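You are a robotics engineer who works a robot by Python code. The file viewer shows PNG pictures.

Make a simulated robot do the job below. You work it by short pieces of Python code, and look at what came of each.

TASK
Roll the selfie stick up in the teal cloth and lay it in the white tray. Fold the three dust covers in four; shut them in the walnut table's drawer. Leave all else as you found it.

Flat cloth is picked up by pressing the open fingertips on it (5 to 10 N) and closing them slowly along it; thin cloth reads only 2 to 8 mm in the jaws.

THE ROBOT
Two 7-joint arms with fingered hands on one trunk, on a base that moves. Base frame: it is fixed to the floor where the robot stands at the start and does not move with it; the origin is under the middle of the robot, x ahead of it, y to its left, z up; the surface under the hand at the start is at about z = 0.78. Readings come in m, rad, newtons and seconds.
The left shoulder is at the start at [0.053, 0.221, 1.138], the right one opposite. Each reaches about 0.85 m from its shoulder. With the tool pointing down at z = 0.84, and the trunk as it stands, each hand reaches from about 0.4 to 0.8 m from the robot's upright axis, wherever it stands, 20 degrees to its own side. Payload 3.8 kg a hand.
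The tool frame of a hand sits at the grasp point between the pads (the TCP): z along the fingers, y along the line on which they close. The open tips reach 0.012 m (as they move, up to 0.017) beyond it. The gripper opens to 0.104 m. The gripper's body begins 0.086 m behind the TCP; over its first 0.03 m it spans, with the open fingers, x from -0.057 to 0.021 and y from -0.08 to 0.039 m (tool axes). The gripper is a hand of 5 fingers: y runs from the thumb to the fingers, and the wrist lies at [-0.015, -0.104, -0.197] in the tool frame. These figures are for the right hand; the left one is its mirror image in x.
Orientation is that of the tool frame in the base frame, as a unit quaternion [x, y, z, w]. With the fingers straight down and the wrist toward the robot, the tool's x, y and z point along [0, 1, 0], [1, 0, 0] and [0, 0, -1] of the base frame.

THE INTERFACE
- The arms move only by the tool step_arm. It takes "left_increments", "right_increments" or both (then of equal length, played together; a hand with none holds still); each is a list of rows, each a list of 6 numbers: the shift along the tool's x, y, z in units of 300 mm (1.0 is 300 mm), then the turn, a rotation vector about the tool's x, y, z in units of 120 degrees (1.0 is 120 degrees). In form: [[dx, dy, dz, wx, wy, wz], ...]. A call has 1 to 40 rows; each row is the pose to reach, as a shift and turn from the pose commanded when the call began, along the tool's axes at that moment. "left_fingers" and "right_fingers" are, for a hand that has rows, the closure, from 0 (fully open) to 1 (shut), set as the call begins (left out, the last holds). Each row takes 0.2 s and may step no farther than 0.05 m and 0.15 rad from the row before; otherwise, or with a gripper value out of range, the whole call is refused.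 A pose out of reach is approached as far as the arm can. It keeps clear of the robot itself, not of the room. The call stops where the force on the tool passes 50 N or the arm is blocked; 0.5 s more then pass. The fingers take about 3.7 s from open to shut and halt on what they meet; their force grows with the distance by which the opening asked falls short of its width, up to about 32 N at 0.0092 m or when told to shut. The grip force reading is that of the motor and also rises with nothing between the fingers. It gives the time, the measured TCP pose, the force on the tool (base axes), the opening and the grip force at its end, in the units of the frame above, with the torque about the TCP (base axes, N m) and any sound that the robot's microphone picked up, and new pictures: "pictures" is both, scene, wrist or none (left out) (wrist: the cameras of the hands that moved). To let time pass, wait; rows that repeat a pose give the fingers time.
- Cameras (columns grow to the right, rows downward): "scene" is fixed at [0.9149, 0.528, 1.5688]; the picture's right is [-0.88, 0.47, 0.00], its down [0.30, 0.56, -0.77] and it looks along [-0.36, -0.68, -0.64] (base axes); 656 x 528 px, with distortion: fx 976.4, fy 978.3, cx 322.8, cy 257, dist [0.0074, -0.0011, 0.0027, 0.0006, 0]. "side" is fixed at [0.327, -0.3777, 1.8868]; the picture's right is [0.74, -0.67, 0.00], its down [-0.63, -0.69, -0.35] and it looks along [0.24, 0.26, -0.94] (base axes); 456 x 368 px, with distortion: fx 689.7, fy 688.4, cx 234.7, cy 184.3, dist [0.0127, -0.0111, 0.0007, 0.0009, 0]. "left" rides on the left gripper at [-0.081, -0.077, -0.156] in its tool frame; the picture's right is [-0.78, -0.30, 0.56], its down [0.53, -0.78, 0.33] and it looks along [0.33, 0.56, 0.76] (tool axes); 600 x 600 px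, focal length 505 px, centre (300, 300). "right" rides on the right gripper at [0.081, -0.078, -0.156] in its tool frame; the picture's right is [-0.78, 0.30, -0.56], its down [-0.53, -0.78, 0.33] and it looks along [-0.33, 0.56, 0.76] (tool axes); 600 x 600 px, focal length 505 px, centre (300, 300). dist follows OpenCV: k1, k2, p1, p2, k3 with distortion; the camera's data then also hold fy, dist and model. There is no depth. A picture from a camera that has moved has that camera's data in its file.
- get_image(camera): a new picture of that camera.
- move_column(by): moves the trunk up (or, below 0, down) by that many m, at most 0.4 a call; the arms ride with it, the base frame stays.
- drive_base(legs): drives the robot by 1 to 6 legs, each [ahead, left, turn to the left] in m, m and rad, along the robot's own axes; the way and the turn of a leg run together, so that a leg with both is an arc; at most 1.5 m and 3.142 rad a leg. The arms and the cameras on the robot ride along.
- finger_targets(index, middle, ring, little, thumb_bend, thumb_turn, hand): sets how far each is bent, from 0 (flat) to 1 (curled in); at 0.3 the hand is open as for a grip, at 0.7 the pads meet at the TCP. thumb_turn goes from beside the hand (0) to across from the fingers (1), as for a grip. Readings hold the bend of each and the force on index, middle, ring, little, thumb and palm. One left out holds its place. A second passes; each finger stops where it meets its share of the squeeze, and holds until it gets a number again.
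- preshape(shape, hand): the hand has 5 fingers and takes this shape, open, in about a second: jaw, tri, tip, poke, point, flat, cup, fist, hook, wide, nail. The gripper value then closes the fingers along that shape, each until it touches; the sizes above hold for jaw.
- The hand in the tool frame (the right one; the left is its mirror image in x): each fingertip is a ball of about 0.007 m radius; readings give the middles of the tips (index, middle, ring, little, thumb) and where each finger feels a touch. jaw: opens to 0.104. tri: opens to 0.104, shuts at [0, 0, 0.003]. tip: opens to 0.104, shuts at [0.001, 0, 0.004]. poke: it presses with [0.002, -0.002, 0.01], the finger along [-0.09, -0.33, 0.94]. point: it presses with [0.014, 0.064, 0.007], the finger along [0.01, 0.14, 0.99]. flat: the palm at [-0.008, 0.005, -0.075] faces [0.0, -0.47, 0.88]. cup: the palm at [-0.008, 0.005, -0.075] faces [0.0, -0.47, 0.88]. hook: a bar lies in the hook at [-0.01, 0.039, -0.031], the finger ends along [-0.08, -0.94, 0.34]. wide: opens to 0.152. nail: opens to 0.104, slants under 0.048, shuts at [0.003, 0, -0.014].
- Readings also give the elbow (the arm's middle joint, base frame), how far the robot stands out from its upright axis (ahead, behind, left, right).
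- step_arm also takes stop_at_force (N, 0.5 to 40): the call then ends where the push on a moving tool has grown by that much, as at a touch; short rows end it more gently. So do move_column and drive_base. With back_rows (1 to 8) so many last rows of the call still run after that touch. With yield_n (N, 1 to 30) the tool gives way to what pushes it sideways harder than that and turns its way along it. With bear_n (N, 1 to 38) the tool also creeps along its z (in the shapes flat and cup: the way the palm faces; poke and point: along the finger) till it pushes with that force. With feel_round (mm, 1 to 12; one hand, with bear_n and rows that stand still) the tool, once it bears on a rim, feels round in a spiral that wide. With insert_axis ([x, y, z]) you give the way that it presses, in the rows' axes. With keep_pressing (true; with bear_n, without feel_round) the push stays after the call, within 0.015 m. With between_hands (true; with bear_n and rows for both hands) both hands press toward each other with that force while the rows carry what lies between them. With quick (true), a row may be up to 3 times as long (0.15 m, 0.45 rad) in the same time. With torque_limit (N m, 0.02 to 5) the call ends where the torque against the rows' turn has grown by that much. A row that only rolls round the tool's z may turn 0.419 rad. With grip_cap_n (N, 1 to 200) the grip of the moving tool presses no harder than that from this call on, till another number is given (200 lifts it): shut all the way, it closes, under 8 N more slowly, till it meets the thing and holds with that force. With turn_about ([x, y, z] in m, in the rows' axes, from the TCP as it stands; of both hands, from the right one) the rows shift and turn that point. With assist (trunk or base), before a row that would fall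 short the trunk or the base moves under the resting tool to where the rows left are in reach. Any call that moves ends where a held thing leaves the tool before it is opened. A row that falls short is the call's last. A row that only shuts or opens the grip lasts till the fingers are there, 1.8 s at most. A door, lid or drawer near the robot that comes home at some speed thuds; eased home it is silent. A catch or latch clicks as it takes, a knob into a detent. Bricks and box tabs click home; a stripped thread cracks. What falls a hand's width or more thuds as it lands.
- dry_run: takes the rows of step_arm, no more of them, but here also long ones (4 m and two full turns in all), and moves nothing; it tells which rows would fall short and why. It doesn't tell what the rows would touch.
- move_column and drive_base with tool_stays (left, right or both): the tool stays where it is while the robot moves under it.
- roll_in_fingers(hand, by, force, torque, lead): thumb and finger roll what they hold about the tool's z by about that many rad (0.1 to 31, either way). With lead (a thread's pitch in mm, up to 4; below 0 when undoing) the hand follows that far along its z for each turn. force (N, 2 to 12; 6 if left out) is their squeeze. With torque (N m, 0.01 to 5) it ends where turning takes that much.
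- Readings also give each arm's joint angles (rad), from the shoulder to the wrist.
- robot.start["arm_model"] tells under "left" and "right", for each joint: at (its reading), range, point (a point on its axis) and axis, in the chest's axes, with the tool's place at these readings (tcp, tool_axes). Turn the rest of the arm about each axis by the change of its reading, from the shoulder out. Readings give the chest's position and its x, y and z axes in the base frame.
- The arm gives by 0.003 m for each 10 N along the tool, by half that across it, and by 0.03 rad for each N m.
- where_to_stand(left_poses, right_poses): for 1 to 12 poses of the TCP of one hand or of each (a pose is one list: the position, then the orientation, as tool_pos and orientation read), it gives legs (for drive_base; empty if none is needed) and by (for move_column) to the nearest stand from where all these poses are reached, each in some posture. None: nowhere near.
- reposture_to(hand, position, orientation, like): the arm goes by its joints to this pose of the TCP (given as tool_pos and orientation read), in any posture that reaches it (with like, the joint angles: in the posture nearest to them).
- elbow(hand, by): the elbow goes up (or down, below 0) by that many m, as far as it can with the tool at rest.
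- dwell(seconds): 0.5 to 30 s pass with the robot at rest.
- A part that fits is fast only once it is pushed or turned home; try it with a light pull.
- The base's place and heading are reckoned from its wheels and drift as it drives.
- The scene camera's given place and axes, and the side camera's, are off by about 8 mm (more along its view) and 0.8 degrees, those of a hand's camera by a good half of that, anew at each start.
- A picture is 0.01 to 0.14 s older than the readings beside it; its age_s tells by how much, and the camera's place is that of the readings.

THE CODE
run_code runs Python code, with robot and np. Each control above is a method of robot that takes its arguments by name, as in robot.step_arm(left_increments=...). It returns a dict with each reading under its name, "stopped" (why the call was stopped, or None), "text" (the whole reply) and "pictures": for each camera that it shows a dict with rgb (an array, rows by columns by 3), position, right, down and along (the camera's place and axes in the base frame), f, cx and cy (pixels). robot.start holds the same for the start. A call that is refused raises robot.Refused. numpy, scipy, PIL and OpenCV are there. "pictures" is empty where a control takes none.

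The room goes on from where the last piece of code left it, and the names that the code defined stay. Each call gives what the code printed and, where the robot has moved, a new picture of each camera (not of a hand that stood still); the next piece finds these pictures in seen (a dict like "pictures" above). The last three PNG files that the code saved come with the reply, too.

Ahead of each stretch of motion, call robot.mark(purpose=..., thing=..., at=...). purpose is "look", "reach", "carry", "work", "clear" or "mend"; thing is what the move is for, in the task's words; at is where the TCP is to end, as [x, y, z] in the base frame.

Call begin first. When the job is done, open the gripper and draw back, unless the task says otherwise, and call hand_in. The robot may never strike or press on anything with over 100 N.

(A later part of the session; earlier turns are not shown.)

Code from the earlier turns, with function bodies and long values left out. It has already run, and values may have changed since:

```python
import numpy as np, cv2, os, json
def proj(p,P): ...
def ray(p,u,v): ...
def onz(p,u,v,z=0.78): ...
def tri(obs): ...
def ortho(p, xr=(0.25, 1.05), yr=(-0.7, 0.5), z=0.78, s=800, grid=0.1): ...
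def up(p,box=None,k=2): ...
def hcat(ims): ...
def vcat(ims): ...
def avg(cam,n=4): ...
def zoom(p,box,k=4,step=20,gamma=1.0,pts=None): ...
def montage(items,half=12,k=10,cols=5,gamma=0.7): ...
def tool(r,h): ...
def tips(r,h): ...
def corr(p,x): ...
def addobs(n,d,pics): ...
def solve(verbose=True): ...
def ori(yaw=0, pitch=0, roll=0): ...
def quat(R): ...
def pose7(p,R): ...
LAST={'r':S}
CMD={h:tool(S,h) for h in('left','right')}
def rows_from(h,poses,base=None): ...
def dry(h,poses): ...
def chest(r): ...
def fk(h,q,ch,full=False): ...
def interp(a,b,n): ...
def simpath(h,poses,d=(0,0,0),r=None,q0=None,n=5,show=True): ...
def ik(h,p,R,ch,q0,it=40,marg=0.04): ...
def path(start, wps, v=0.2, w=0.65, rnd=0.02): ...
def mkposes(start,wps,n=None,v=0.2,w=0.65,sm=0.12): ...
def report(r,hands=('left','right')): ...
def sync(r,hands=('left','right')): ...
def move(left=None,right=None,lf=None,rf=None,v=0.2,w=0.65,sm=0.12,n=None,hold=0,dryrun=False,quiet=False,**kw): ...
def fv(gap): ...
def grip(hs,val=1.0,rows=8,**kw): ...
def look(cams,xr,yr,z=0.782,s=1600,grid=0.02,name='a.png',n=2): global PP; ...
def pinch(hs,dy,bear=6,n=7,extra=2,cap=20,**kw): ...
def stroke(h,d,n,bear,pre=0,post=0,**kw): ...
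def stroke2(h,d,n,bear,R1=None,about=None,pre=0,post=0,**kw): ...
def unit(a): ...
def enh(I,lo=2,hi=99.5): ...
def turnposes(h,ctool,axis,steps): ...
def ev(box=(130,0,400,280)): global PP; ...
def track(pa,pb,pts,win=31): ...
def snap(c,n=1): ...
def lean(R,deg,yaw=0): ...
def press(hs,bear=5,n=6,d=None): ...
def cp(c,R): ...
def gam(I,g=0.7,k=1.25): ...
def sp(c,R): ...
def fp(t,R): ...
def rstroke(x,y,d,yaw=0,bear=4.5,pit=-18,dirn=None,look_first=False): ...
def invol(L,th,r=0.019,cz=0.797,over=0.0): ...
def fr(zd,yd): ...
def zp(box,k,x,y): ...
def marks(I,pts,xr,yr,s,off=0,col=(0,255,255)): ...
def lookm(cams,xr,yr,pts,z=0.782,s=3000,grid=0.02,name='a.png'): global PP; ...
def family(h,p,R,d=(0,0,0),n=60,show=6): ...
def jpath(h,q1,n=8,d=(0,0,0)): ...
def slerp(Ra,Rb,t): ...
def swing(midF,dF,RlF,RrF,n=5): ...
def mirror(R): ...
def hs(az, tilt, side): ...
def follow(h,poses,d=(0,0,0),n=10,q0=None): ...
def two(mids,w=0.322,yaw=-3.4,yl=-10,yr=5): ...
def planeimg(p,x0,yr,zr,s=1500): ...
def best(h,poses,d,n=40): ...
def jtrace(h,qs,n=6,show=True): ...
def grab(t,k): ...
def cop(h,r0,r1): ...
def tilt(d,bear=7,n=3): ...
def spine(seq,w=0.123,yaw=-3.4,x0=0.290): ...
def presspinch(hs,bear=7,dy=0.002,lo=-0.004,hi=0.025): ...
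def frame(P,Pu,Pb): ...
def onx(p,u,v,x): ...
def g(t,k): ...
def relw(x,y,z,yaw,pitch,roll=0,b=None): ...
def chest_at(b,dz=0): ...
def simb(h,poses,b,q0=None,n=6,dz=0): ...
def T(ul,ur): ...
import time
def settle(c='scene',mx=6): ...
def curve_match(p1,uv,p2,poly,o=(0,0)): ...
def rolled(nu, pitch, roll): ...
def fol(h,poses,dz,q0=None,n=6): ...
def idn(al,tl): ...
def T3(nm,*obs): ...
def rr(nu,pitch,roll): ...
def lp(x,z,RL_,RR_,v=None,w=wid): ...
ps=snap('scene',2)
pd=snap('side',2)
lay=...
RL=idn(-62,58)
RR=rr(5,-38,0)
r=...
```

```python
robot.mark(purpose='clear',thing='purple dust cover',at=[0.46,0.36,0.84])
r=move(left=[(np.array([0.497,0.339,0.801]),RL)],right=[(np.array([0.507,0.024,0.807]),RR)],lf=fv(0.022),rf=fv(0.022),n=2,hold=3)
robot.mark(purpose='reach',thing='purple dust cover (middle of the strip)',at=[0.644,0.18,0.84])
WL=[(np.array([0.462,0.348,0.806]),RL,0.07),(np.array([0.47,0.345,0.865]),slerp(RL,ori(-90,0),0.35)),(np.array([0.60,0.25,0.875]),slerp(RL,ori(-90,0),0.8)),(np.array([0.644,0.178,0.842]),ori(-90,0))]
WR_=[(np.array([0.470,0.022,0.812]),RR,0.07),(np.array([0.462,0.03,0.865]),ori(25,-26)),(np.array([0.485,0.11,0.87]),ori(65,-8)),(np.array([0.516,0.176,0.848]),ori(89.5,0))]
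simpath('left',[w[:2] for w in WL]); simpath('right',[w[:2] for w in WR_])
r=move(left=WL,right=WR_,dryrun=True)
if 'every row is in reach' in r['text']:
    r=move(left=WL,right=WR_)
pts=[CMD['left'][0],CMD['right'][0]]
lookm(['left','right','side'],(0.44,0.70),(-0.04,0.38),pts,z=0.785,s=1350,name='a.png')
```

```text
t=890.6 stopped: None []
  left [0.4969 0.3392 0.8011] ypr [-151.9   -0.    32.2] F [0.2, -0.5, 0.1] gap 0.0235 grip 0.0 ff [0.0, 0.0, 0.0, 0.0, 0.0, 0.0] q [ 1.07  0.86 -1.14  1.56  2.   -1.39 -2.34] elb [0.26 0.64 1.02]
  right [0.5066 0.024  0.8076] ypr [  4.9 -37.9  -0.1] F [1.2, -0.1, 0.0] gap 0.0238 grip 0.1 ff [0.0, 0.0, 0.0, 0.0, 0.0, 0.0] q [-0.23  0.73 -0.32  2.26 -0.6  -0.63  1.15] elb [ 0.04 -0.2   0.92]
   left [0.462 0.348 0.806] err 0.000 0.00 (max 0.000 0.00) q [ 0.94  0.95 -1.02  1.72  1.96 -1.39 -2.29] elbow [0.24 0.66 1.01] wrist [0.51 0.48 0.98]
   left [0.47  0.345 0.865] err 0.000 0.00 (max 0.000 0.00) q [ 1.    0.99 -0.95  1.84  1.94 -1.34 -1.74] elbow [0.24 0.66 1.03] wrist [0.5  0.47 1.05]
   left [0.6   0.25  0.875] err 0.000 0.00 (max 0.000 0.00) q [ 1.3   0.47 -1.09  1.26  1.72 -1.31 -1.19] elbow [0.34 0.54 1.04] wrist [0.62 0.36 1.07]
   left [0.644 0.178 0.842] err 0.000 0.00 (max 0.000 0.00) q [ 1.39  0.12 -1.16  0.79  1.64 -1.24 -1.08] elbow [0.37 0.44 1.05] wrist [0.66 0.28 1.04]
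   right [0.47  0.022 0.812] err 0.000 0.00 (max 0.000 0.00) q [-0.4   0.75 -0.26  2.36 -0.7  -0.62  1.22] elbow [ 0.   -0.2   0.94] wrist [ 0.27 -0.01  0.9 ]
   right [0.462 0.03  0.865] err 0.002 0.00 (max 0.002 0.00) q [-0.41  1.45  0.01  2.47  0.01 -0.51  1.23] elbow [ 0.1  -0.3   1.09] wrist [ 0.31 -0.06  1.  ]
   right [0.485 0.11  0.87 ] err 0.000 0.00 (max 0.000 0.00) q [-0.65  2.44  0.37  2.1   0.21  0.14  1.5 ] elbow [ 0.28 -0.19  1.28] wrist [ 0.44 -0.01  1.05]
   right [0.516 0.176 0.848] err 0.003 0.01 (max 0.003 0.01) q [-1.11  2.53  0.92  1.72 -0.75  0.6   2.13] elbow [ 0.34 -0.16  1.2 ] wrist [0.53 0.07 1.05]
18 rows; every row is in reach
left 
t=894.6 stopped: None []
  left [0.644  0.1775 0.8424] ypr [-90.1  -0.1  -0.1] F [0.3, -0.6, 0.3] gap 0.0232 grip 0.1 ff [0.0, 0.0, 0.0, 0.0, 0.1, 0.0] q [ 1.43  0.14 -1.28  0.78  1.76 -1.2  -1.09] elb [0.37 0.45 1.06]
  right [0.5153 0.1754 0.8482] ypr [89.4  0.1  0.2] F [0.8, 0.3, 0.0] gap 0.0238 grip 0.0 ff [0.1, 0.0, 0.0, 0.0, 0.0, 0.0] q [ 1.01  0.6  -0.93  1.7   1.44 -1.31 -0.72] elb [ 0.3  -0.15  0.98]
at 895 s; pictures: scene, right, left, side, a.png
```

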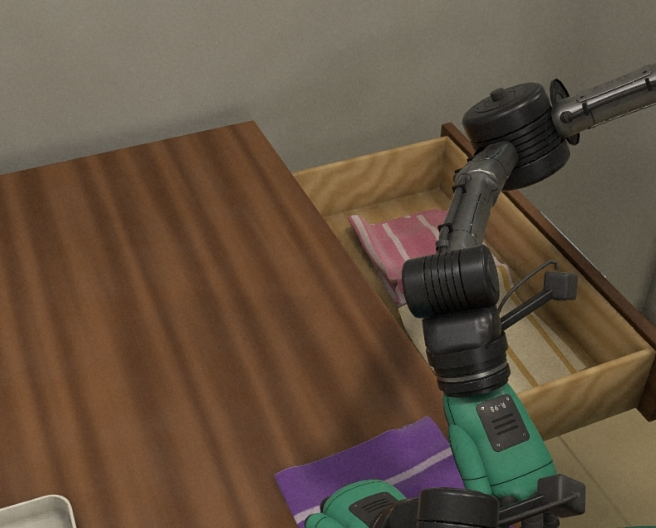

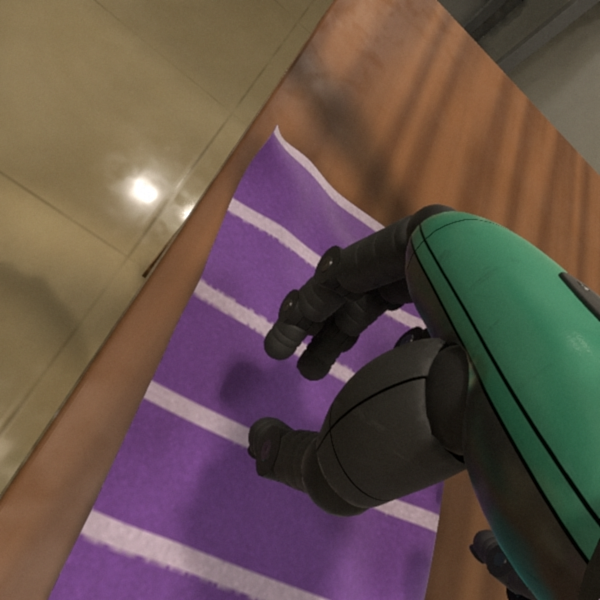

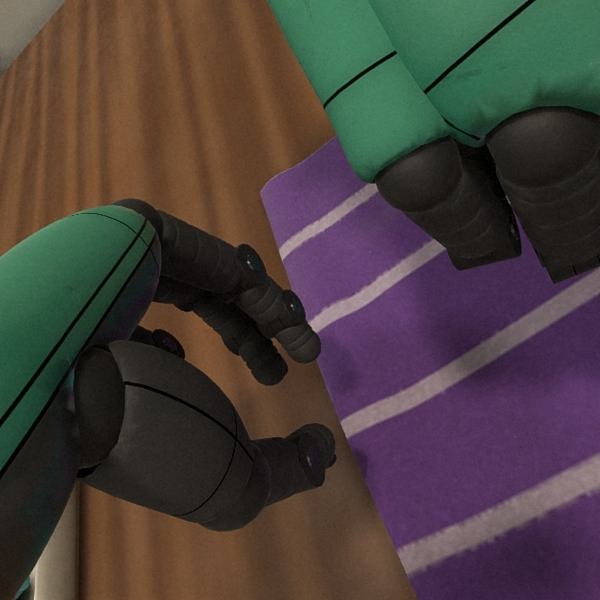

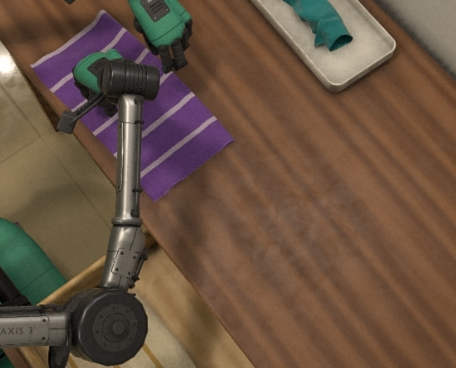

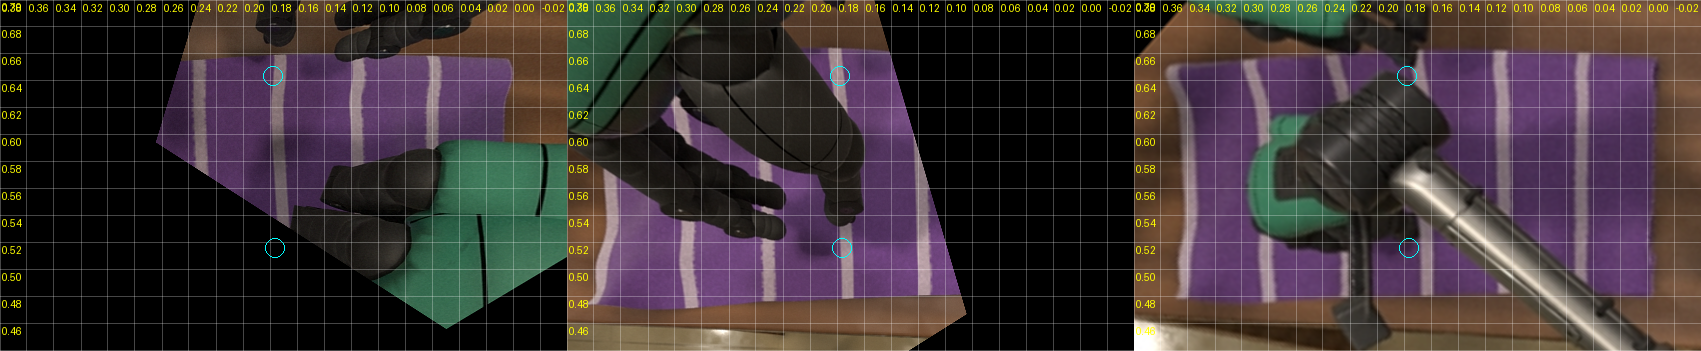

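```python
RLy=ori(-90,0); RRy=ori(90,0)
r=move(left=[(np.array([0.638,0.180,0.793]),RLy)],right=[(np.array([0.515,0.176,0.801]),RRy)],lf=fv(0.045),rf=fv(0.045),v=0.06,n=6,quiet=True)
robot.mark(purpose='work',thing='purple dust cover (second fold)',at=[0.63,0.178,1.0])
r=presspinch(['left','right'])
r=move(left=[(np.array([0.637,0.178,0.842]),RLy)],right=[(np.array([0.515,0.178,0.849]),RRy)],v=0.06)
```

```text
t=898.1 stopped: None []
  left [0.6372 0.1791 0.7873] ypr [-90.2  -0.1   0.2] F [0.3, 0.9, 9.0] gap 0.0447 grip 0.2 ff [0.1, 0.0, 0.0, 0.0, 0.0, 0.0] q [ 1.34  0.11 -1.27  0.72  1.73 -1.13 -1.17] elb [0.37 0.44 1.04]
  right [0.5145 0.1764 0.7952] ypr [89.9 -0.3  0. ] F [0.9, -1.4, 8.7] gap 0.0441 grip 0.0 ff [0.0, 0.0, 0.1, 0.0, 0.0, 0.0] q [ 0.94  0.59 -0.96  1.64  1.4  -1.23 -0.81] elb [ 0.29 -0.15  0.97]
cop {'left': (np.float64(8.7), array([-0.0012, -0.0098])), 'right': (np.float64(8.7), array([-0.0034,  0.0028]))}
t=899.3 stopped: None []
  left [0.6374 0.1793 0.7872] ypr [-90.3   0.3  -0. ] F [-0.1, 0.5, 5.0] gap 0.0458 grip 0.0 ff [0.0, 0.1, 0.1, 0.1, 0.1, 0.1] q [ 1.35  0.1  -1.27  0.71  1.72 -1.14 -1.17] elb [0.37 0.44 1.04]
  right [0.5143 0.1766 0.7951] ypr [90.  -0.3  0.1] F [0.6, -0.7, 5.3] gap 0.0458 grip 0.1 ff [0.0, 0.1, 0.0, 0.0, 0.1, 0.0] q [ 0.94  0.59 -0.96  1.64  1.4  -1.23 -0.81] elb [ 0.29 -0.15  0.97]
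cop {'left': (np.float64(4.7), array([-0.0117,  0.0322])), 'right': (np.float64(5.3), array([-0.0025,  0.0183]))}
t=900.4 stopped: None []
  left [0.6374 0.1791 0.7875] ypr [-90.2  -0.5   0.2] F [-0.2, -0.2, 6.1] gap 0.0452 grip 0.0 ff [0.1, 0.1, 0.0, 0.0, 0.0, 0.0] q [ 1.34  0.11 -1.26  0.73  1.73 -1.13 -1.17] elb [0.37 0.44 1.03]
  right [0.5144 0.1767 0.7954] ypr [89.9 -0.2  0.1] F [0.7, -1.3, 8.5] gap 0.0432 grip 0.1 ff [0.0, 0.0, 0.0, 0.1, 0.1, 0.0] q [ 0.94  0.58 -0.96  1.64  1.4  -1.23 -0.81] elb [ 0.29 -0.15  0.97]
cop {'left': (np.float64(5.8), array([-0.0025,  0.0266])), 'right': (np.float64(8.5), array([0.0009, 0.0027]))}
t=901.2 stopped: None []
  left [0.6371 0.1788 0.7878] ypr [-90.1  -0.7   0. ] F [-1.0, -0.2, 7.5] gap 0.0447 grip 0.1 ff [0.1, 0.0, 0.0, 0.0, 0.0, 0.0] q [ 1.34  0.11 -1.26  0.72  1.73 -1.13 -1.17] elb [0.37 0.44 1.03]
  right [0.5145 0.1766 0.795 ] ypr [89.9 -0.3  0. ] F [1.4, -0.5, 6.4] gap 0.0458 grip 0.0 ff [0.1, 0.0, 0.0, 0.1, 0.0, 0.1] q [ 0.94  0.58 -0.96  1.64  1.4  -1.23 -0.81] elb [ 0.29 -0.15  0.97]
t=906.0 stopped: None []
  left [0.6374 0.1775 0.7882] ypr [-90.2  -1.    0. ] F [0.5, 1.0, 7.6] gap 0.0 grip 19.6 ff [0.2, 0.1, 0.0, 0.1, 0.0, 0.0] q [ 1.34  0.11 -1.25  0.72  1.73 -1.14 -1.18] elb [0.37 0.44 1.03]
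  right [0.5146 0.1778 0.7972] ypr [89.9  0.1 -0.1] F [1.1, -1.5, 7.8] gap 0.0 grip 19.9 ff [0.1, 0.0, 0.0, 0.0, 0.0, 0.0] q [ 0.94  0.58 -0.96  1.64  1.4  -1.24 -0.8 ] elb [ 0.29 -0.15  0.97]
['left_fingertips: [[-0.0108, 0.0011, 0.0042], [0.0081, 0.0016, 0.0049], [0.0248, -0.0039, -0.0661], [0.0373, -0.0063, -0.0696], [-0.0001, -0.0107, 0.0046]]', 'right_fingertips: [[0.0077, -0.0022, 0.0021], [-0.0079, 0.0012, 0.005], [-0.0252, -0.0048, -0.0638], [-0.0365, -0.0044, -0.0701], [-0.0022, -0.0145, 0.004]]']
t=907.7 stopped: None []
  left [0.6373 0.1781 0.8373] ypr [-89.5  -0.3  -0.3] F [-0.1, -0.5, 0.2] gap 0.0 grip 19.8 ff [0.0, 0.0, 0.0, 0.0, 0.0, 0.1] q [ 1.4   0.17 -1.24  0.85  1.7  -1.19 -1.05] elb [0.37 0.45 1.05]
  right [0.5151 0.1776 0.8444] ypr [90.   0.   0.2] F [0.7, 0.1, -0.2] gap 0.0 grip 19.9 ff [0.0, 0.0, 0.0, 0.1, 0.0, 0.0] q [ 1.    0.59 -0.92  1.7   1.43 -1.32 -0.73] elb [ 0.3  -0.15  0.98]
at 908 s; pictures: scene, right, left, side
```

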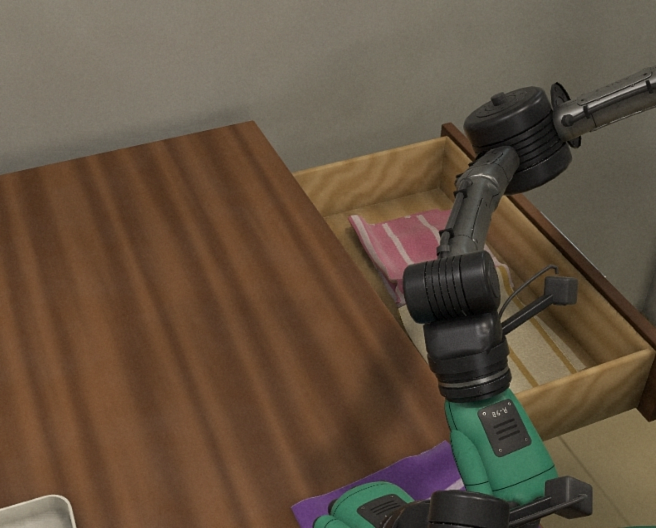

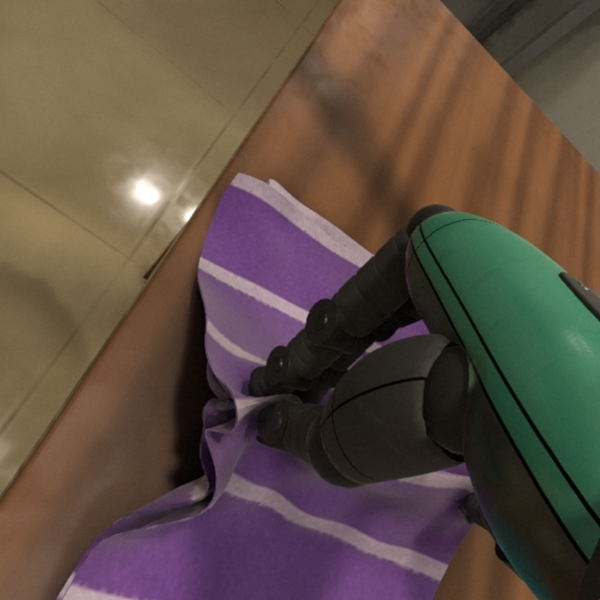

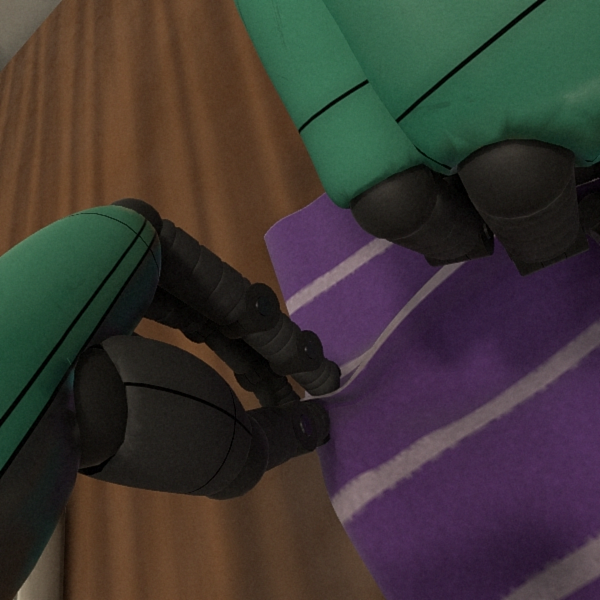

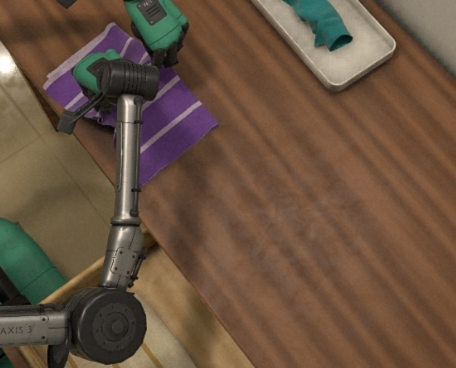

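```python
r=move(left=[(np.array([0.632,0.178,0.99]),RLy)],right=[(np.array([0.509,0.178,0.995]),RRy)],v=0.10)
robot.mark(purpose='carry',thing='purple dust cover',at=[0.345,-0.22,0.69])
r=robot.drive_base(legs=[[-0.088,0,0],[0,-0.186,-0.292]]); LAST['r']=r; sync(r); report(r); print(g(r['text'],'robot x, y, heading'))
time.sleep(2); settle()
pr=snap('right'); ps=snap('scene',1); pl=snap('left'); pd=snap('side',1)
hcat([zoom(pr,(0,240,340,600),k=2.2,step=20,gamma=0.6),zoom(ps,(320,130,600,430),k=2.6,step=20,gamma=0.7)]).save('a.png')
```

```text
t=910.0 stopped: None []
  left [0.632  0.1782 0.9852] ypr [-89.5  -0.3  -0.2] F [-0.2, -0.6, 0.3] gap 0.0 grip 19.5 ff [0.0, 0.1, 0.0, 0.0, 0.0, 0.1] q [ 1.6   0.2  -1.17  0.96  1.75 -1.38 -0.86] elb [0.38 0.47 1.12]
  right [0.5092 0.1776 0.9901] ypr [90.   0.1  0.2] F [0.7, 0.3, -0.3] gap 0.0 grip 20.5 ff [0.1, 0.1, 0.0, 0.0, 0.0, 0.0] q [ 1.24  0.56 -0.82  1.76  1.57 -1.54 -0.53] elb [ 0.33 -0.15  1.04]
t=913.1 stopped: None []
  left [ 0.4865 -0.1725  0.9846] ypr [-106.8   -0.1   -0.1] F [-0.2, -0.4, 0.1] gap 0.0 grip 19.6 ff [0.0, 0.1, 0.0, 0.1, 0.1, 0.1] q [ 1.61  0.2  -1.17  0.96  1.75 -1.38 -0.87] elb [0.33 0.17 1.12]
  right [ 0.369  -0.1376  0.9902] ypr [73.3 -0.1  0.1] F [0.6, 0.4, -0.1] gap 0.0 grip 20.0 ff [0.1, 0.0, 0.0, 0.0, 0.0, 0.1] q [ 1.24  0.56 -0.82  1.76  1.57 -1.54 -0.54] elb [ 0.1  -0.4   1.04]
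[-0.0723, 0.0313, -0.287]
settled 1 11
at 917 s; pictures: scene, right, left, side, a.png
```

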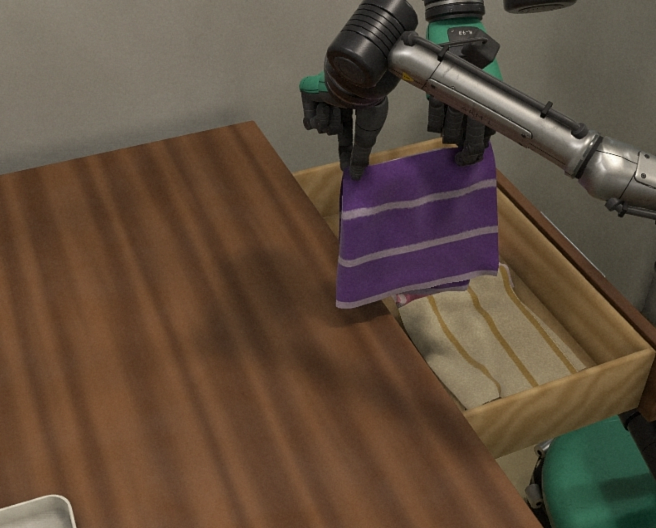

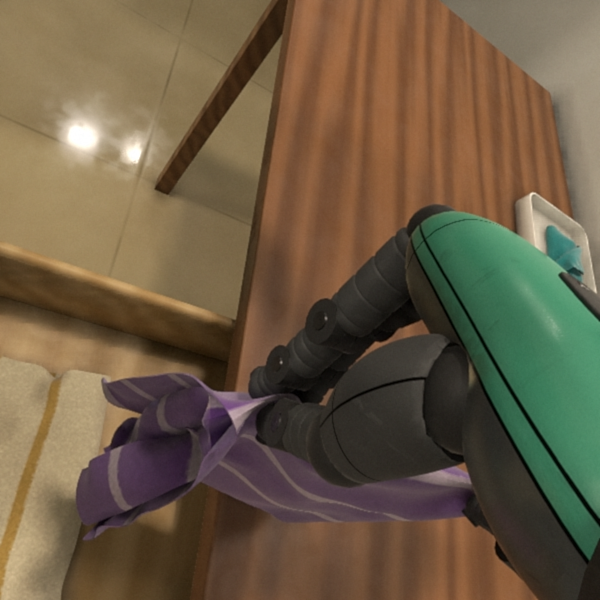

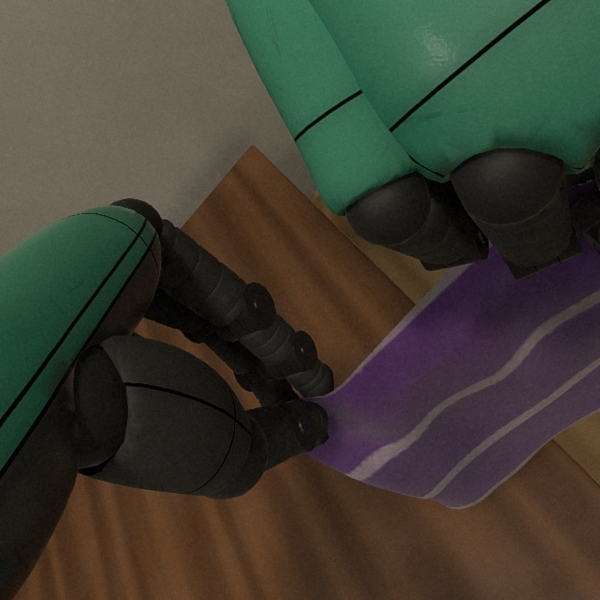

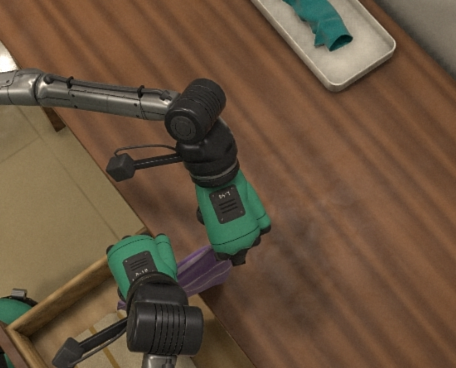

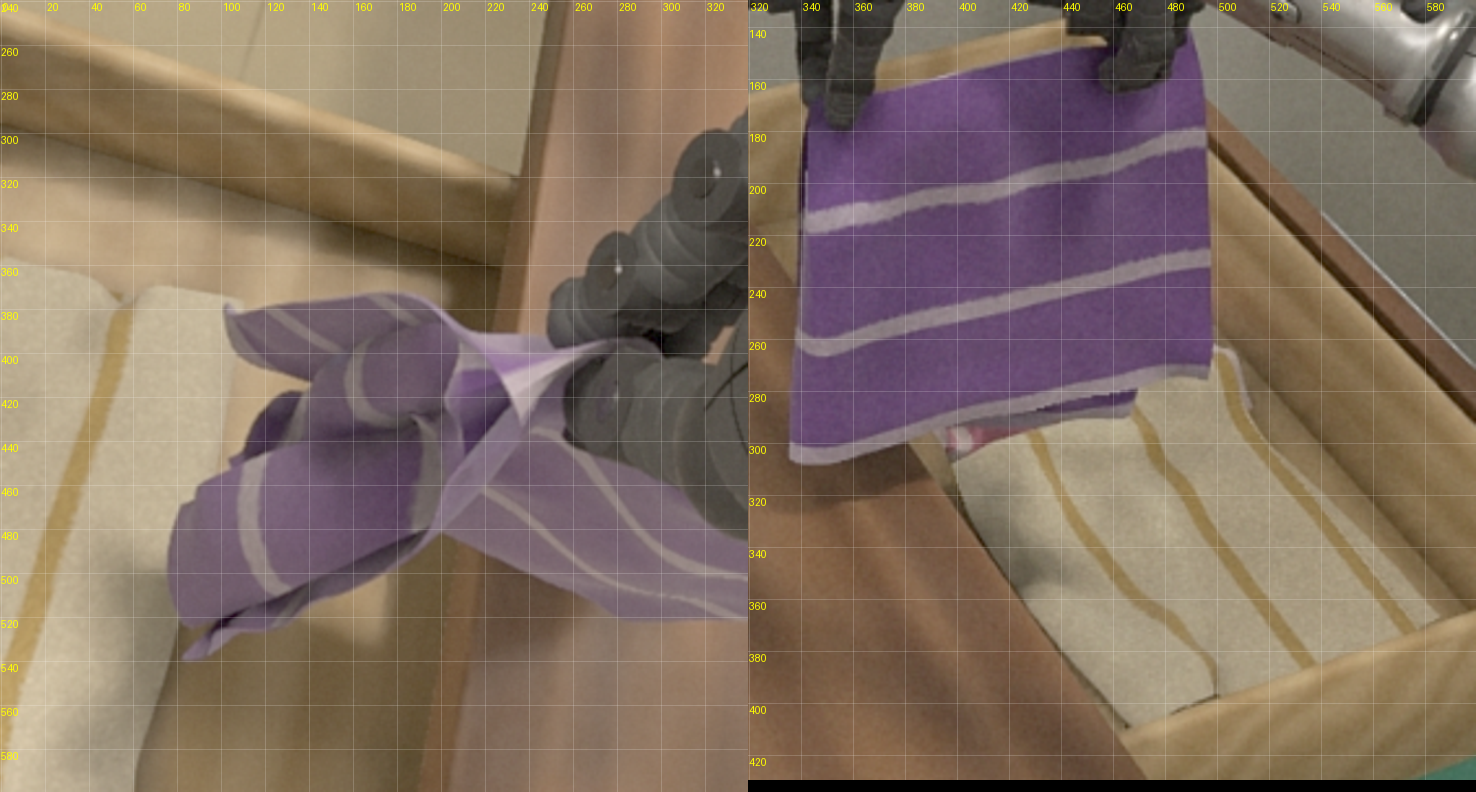

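```python
print(tri([(ps,337,307),(pl,455,508)]), tri([(ps,497,274),(pr,101,378)]))
seq=[(-0.115,0.965,-6,-4),(-0.095,0.885,-22,-15),(-0.052,0.852,-26,-18,0.08)]
WL,WR_=spine(seq,w=0.123,x0=0.300)
r=move(left=WL,right=WR_,dryrun=True)
if 'every row is in reach' in r['text']:
    r=move(left=WL,right=WR_,v=0.13)
time.sleep(1)
pr=snap('right'); ps=snap('scene',1); pl=snap('left'); pd=snap('side',1)
hcat([zoom(pr,(0,240,400,600),k=2,step=20,gamma=0.6),zoom(ps,(400,180,656,460),k=2.6,step=20,gamma=0.7)]).save('a.png')
```

```text
(array([ 0.5093, -0.1501,  0.8218]), [2.9788435146992653, 5.7610014104755445]) (array([ 0.3302, -0.1065,  0.837 ]), [0.5392741378298723, 0.9411510527628911])
12 rows; every row is in reach
left 
t=920.3 stopped: None []
  left [ 0.3579 -0.0556  0.8487] ypr [-93.3  25.9  -0.1] F [-1.4, -0.7, 0.2] gap 0.0 grip 19.7 ff [0.0, 0.1, 0.0, 0.1, 0.0, 0.0] q [ 1.48  0.55 -1.48  1.78  1.38 -1.38 -0.12] elb [0.32 0.28 1.08]
  right [ 0.2355 -0.0482  0.852 ] ypr [ 86.8 -17.8  -0.1] F [2.1, 0.0, -0.6] gap 0.0 grip 20.3 ff [0.1, 0.0, 0.0, 0.0, 0.1, 0.0] q [ 0.63  0.74 -0.82  2.14  1.57 -1.15 -0.85] elb [-0.01 -0.41  0.94]
at 921 s; pictures: scene, right, left, side, a.png
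```

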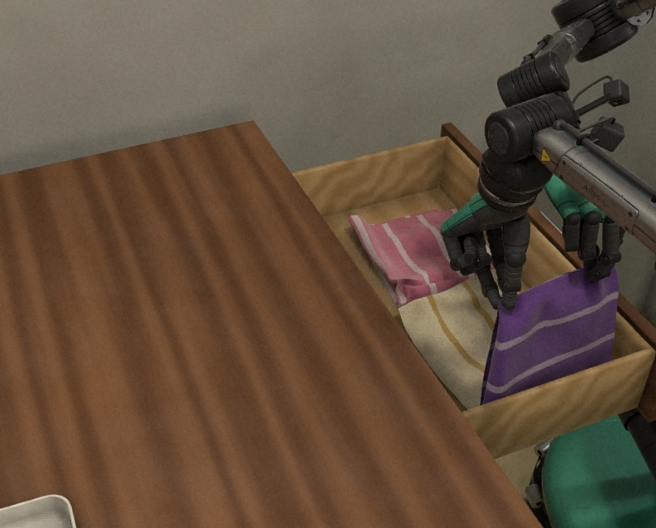

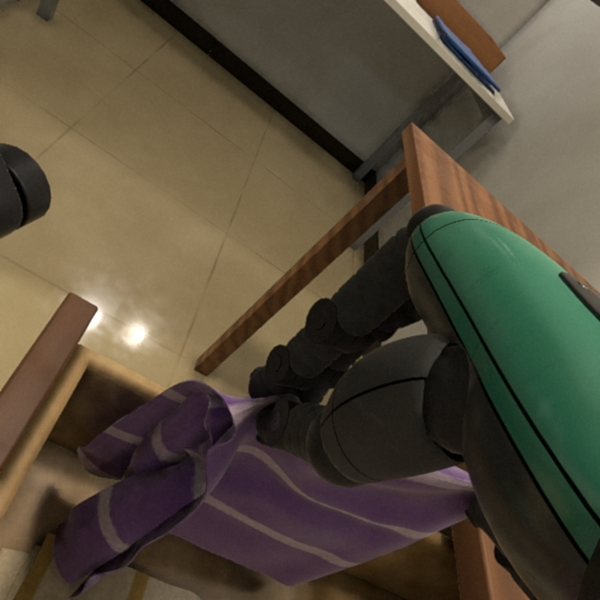

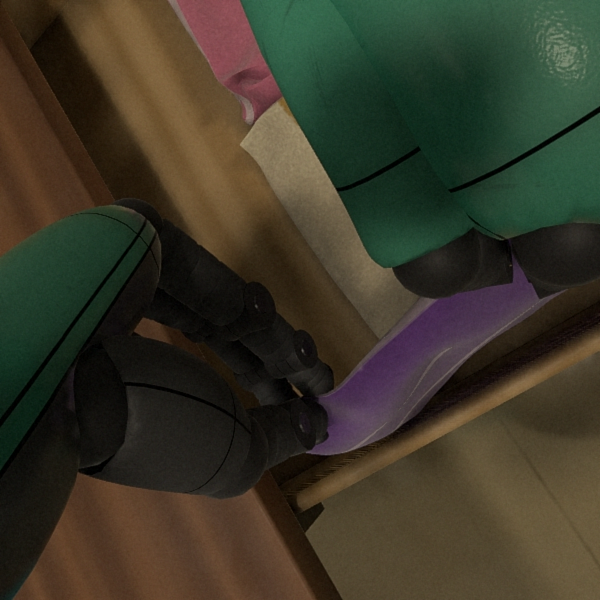

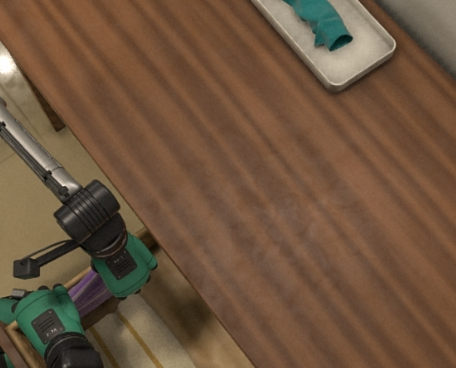

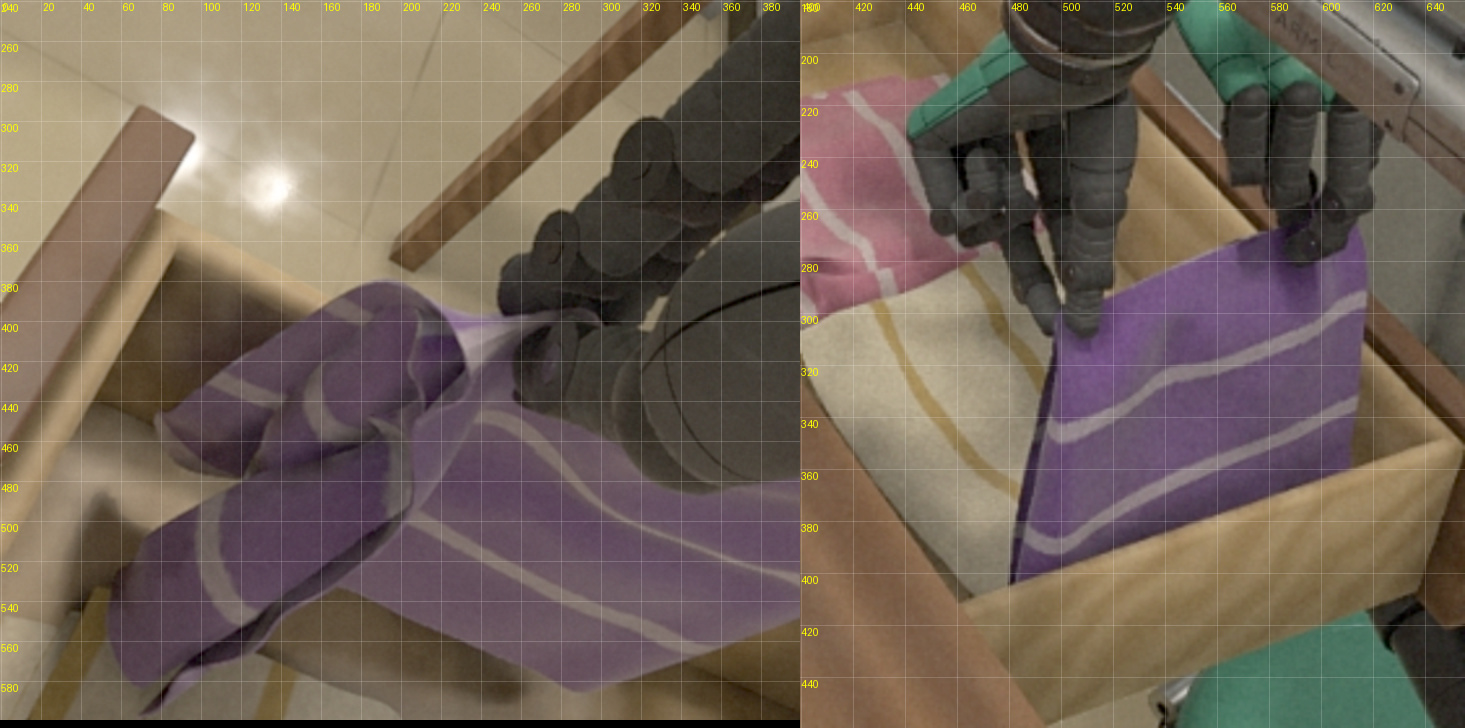

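```python
seq=[(-0.066,0.832,-26,-18,0.07),(-0.112,0.812,-26,-18,0.07),(-0.168,0.764,-25,-19,0.08)]
WL,WR_=spine(seq,w=0.122,x0=0.304)
r=move(left=WL,right=WR_,dryrun=True)
if 'every row is in reach' in r['text']:
    r=move(left=WL,right=WR_,v=0.1)
pr=snap('right'); ps=snap('scene',1); pl=snap('left'); pd=snap('side',1)
hcat([zoom(pr,(60,240,460,600),k=2,step=20,gamma=0.6),zoom(ps,(400,180,656,460),k=2.6,step=20,gamma=0.7)]).save('a.png')
```

```text
12 rows; every row is in reach
left 
t=923.5 stopped: None []
  left [ 0.3542 -0.1709  0.7596] ypr [-93.2  25.4  -0. ] F [-1.8, -0.8, 0.4] gap 0.0 grip 20.2 ff [0.0, 0.0, 0.0, 0.0, 0.0, 0.1] q [ 1.37  0.13 -1.57  1.29  1.28 -1.23 -0.17] elb [0.31 0.16 1.04]
  right [ 0.2331 -0.1646  0.7635] ypr [ 86.7 -19.    0.1] F [2.1, 0.1, -0.7] gap 0.0 grip 20.1 ff [0.0, 0.1, 0.0, 0.0, 0.0, 0.1] q [ 0.45  0.92 -0.71  1.89  1.83 -1.16 -1.37] elb [-0.07 -0.43  0.96]
at 924 s; pictures: scene, right, left, side, a.png
```

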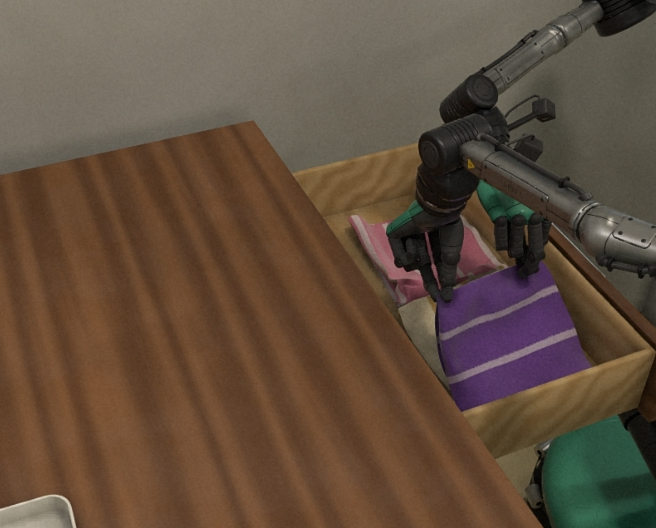

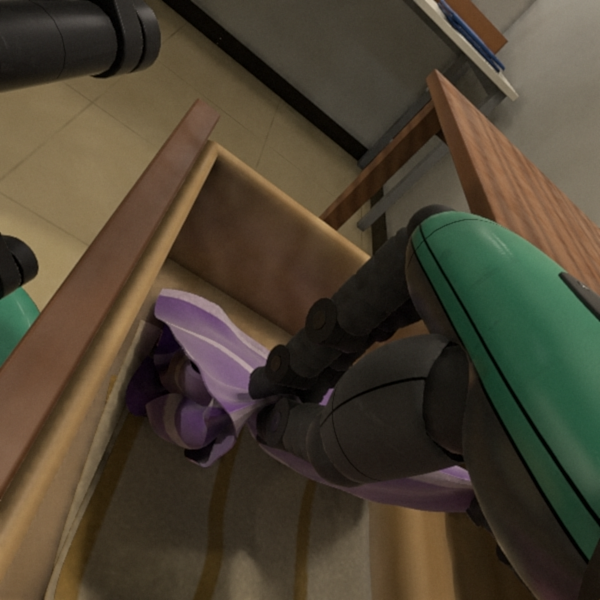

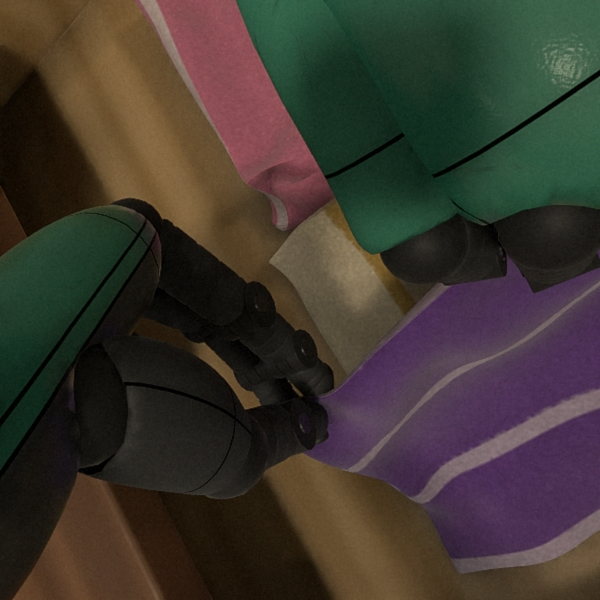

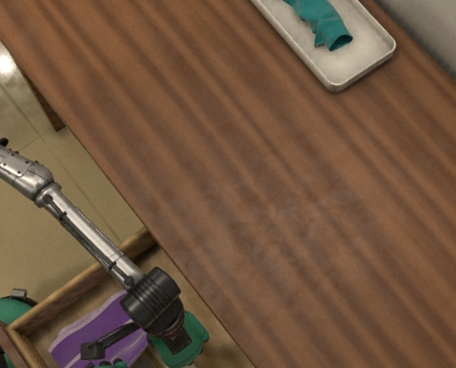

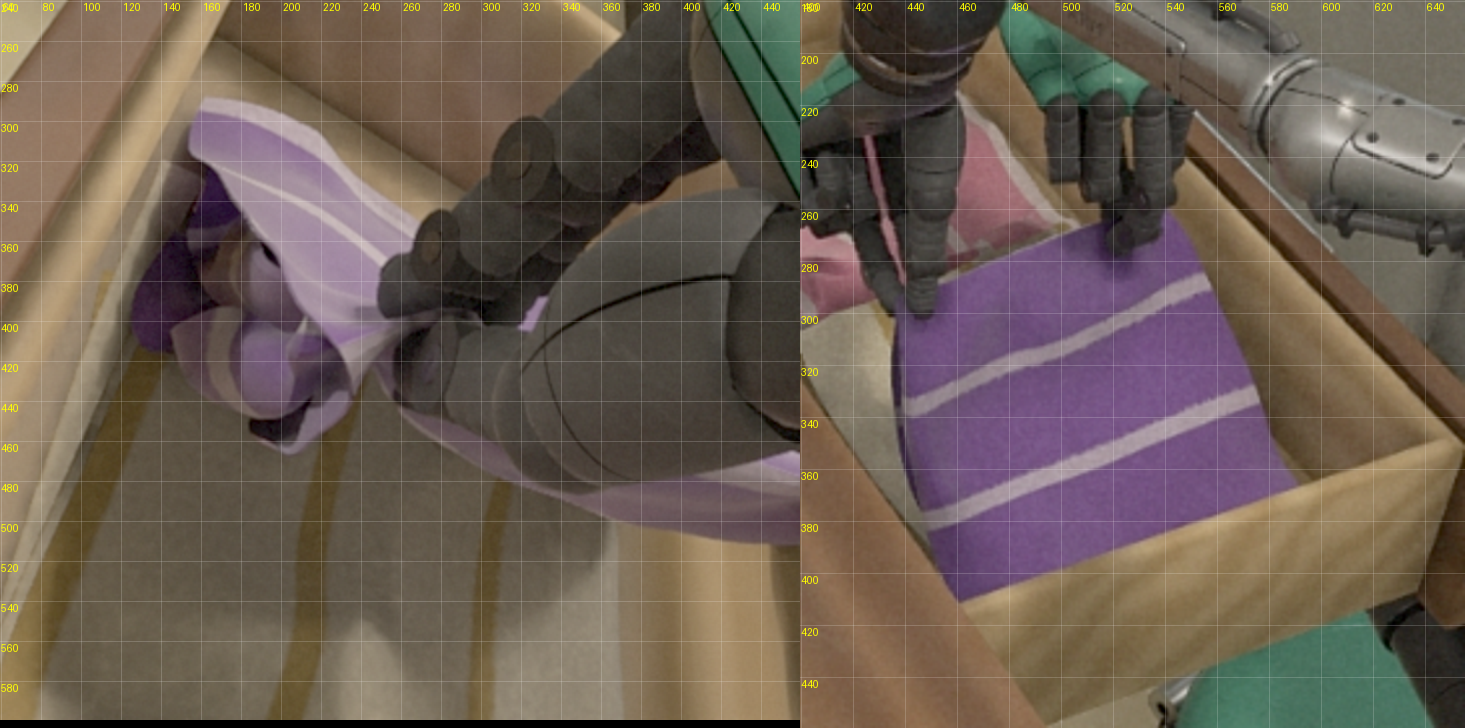

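```python
seq=[(-0.212,0.730,-25,-19,0.07),(-0.240,0.710,-25,-19,0.06)]
WL,WR_=spine(seq,w=0.122,x0=0.308)
r=move(left=WL,right=WR_,dryrun=True)
if 'every row is in reach' in r['text']:
    r=move(left=WL,right=WR_,v=0.1)
pr=snap('right'); ps=snap('scene',1); pl=snap('left'); pd=snap('side',1)
hcat([zoom(pr,(120,180,420,480),k=2.6,step=20,gamma=0.6),zoom(ps,(360,180,616,460),k=2.8,step=20,gamma=0.7)]).save('a.png')
```

```text
9 rows; every row is in reach
left 
t=925.8 stopped: None []
  left [ 0.3541 -0.2434  0.7059] ypr [-93.2  25.4  -0. ] F [-1.6, -0.7, 0.2] gap 0.0 grip 20.0 ff [0.0, 0.0, 0.0, 0.0, 0.0, 0.1] q [ 1.28 -0.25 -1.56  0.69  1.28 -1.13 -0.38] elb [0.25 0.06 1.02]
  right [ 0.2325 -0.236   0.7099] ypr [ 86.8 -18.9  -0. ] F [2.1, -0.1, -0.7] gap 0.0 grip 20.6 ff [0.0, 0.0, 0.0, 0.0, 0.0, 0.0] q [ 0.42  0.91 -0.67  1.63  1.91 -1.26 -1.65] elb [-0.08 -0.43  0.96]
at 926 s; pictures: scene, right, left, side, a.png
```

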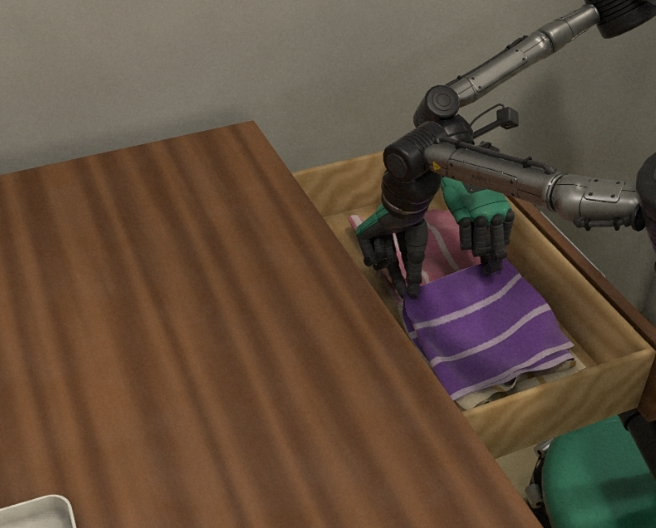

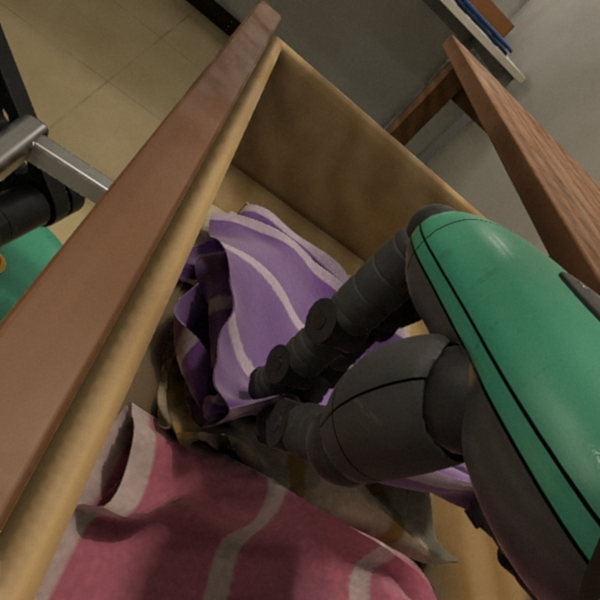

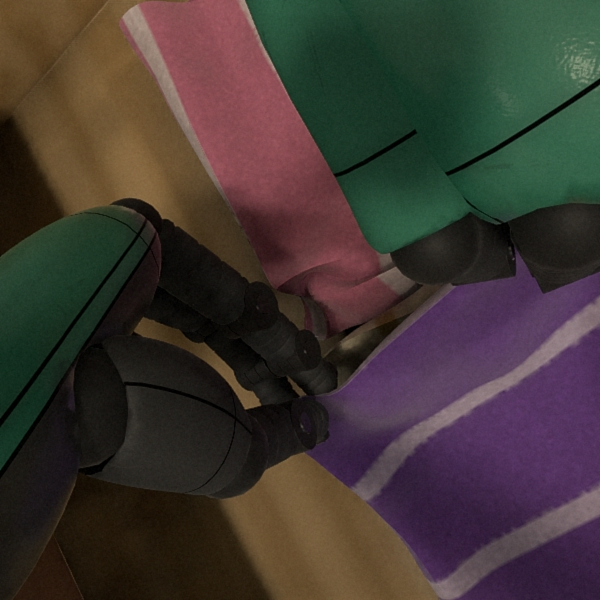

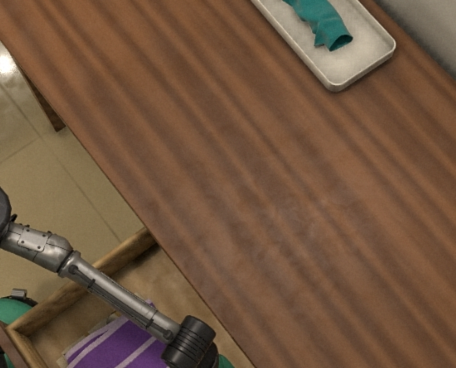

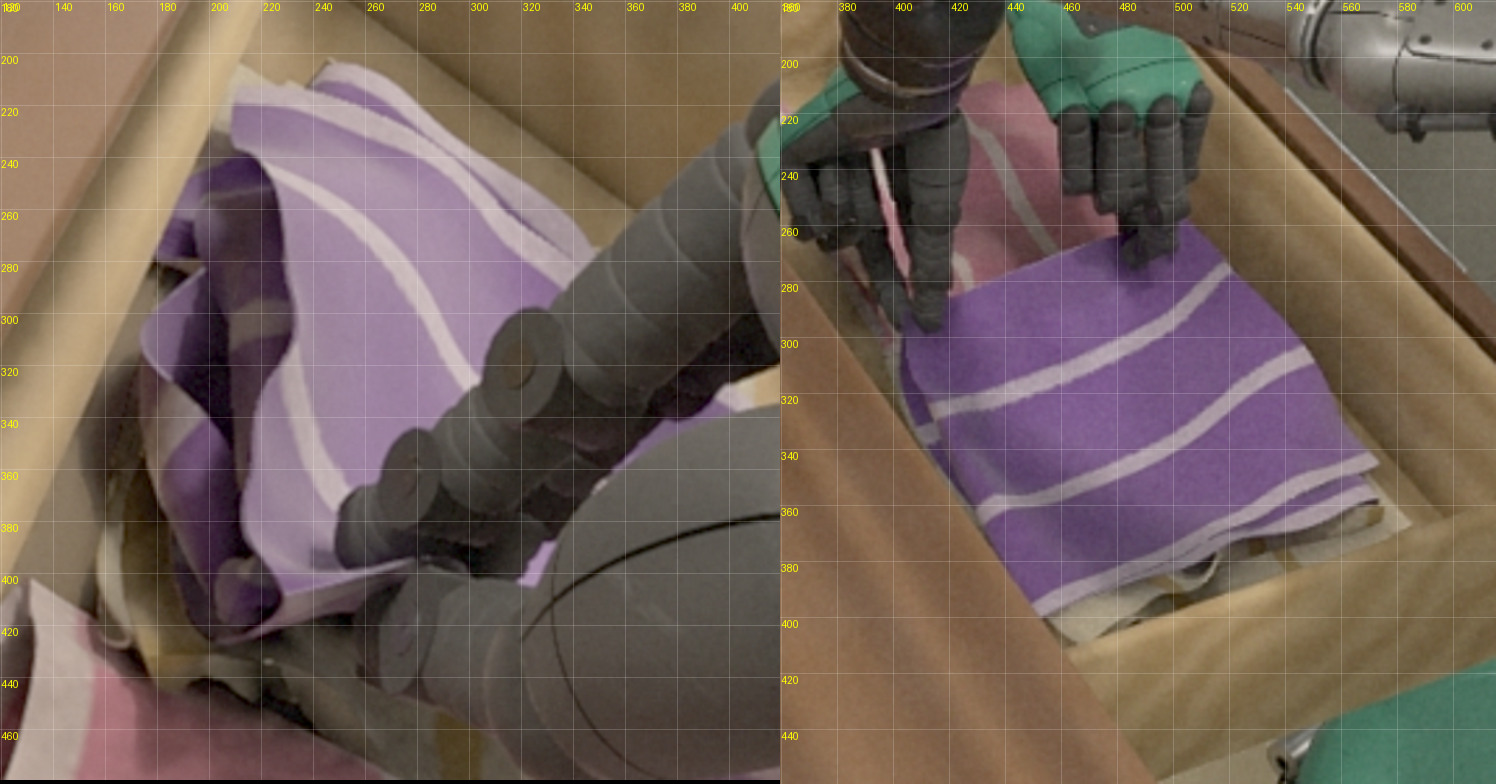

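```python
pr=snap('right',4); ps=snap('scene',4); pd=snap('side',4)
vcat([hcat([zoom(pr,(140,190,300,450),k=3.8,step=20,gamma=0.45),zoom(ps,(430,320,600,420),k=5.5,step=20,gamma=0.6)]),zoom(pd,(30,280,200,368),k=6,step=20,gamma=0.6)]).save('a.png')
print('top corner',tri([(ps,574,346),(pr,209,213)]),'2nd',tri([(ps,573,358),(pr,247,204)]))
print('top s1 edge',tri([(ps,548,305),(pr,220,243)]),'s2',tri([(ps,519,275),(pr,232,315)]))
print('yellow corner',tri([(ps,585,367),(pr,212,204)]))
```

```text
top corner (array([ 0.1909, -0.097 ,  0.6676]), [0.647788344725201, 1.4333810922913646]) 2nd (array([ 0.2105, -0.0756,  0.6748]), [0.1115352430675466, 0.22732851151355424])
top s1 edge (array([ 0.1941, -0.1538,  0.6935]), [0.5533625014173825, 1.5228961100353782]) s2 (array([ 0.2031, -0.2088,  0.7059]), [0.7976508111003429, 2.696835903573135])
yellow corner (array([ 0.1936, -0.0688,  0.6565]), [0.8332436954882896, 1.6616764819213743])
at 926 s; pictures: a.png
```

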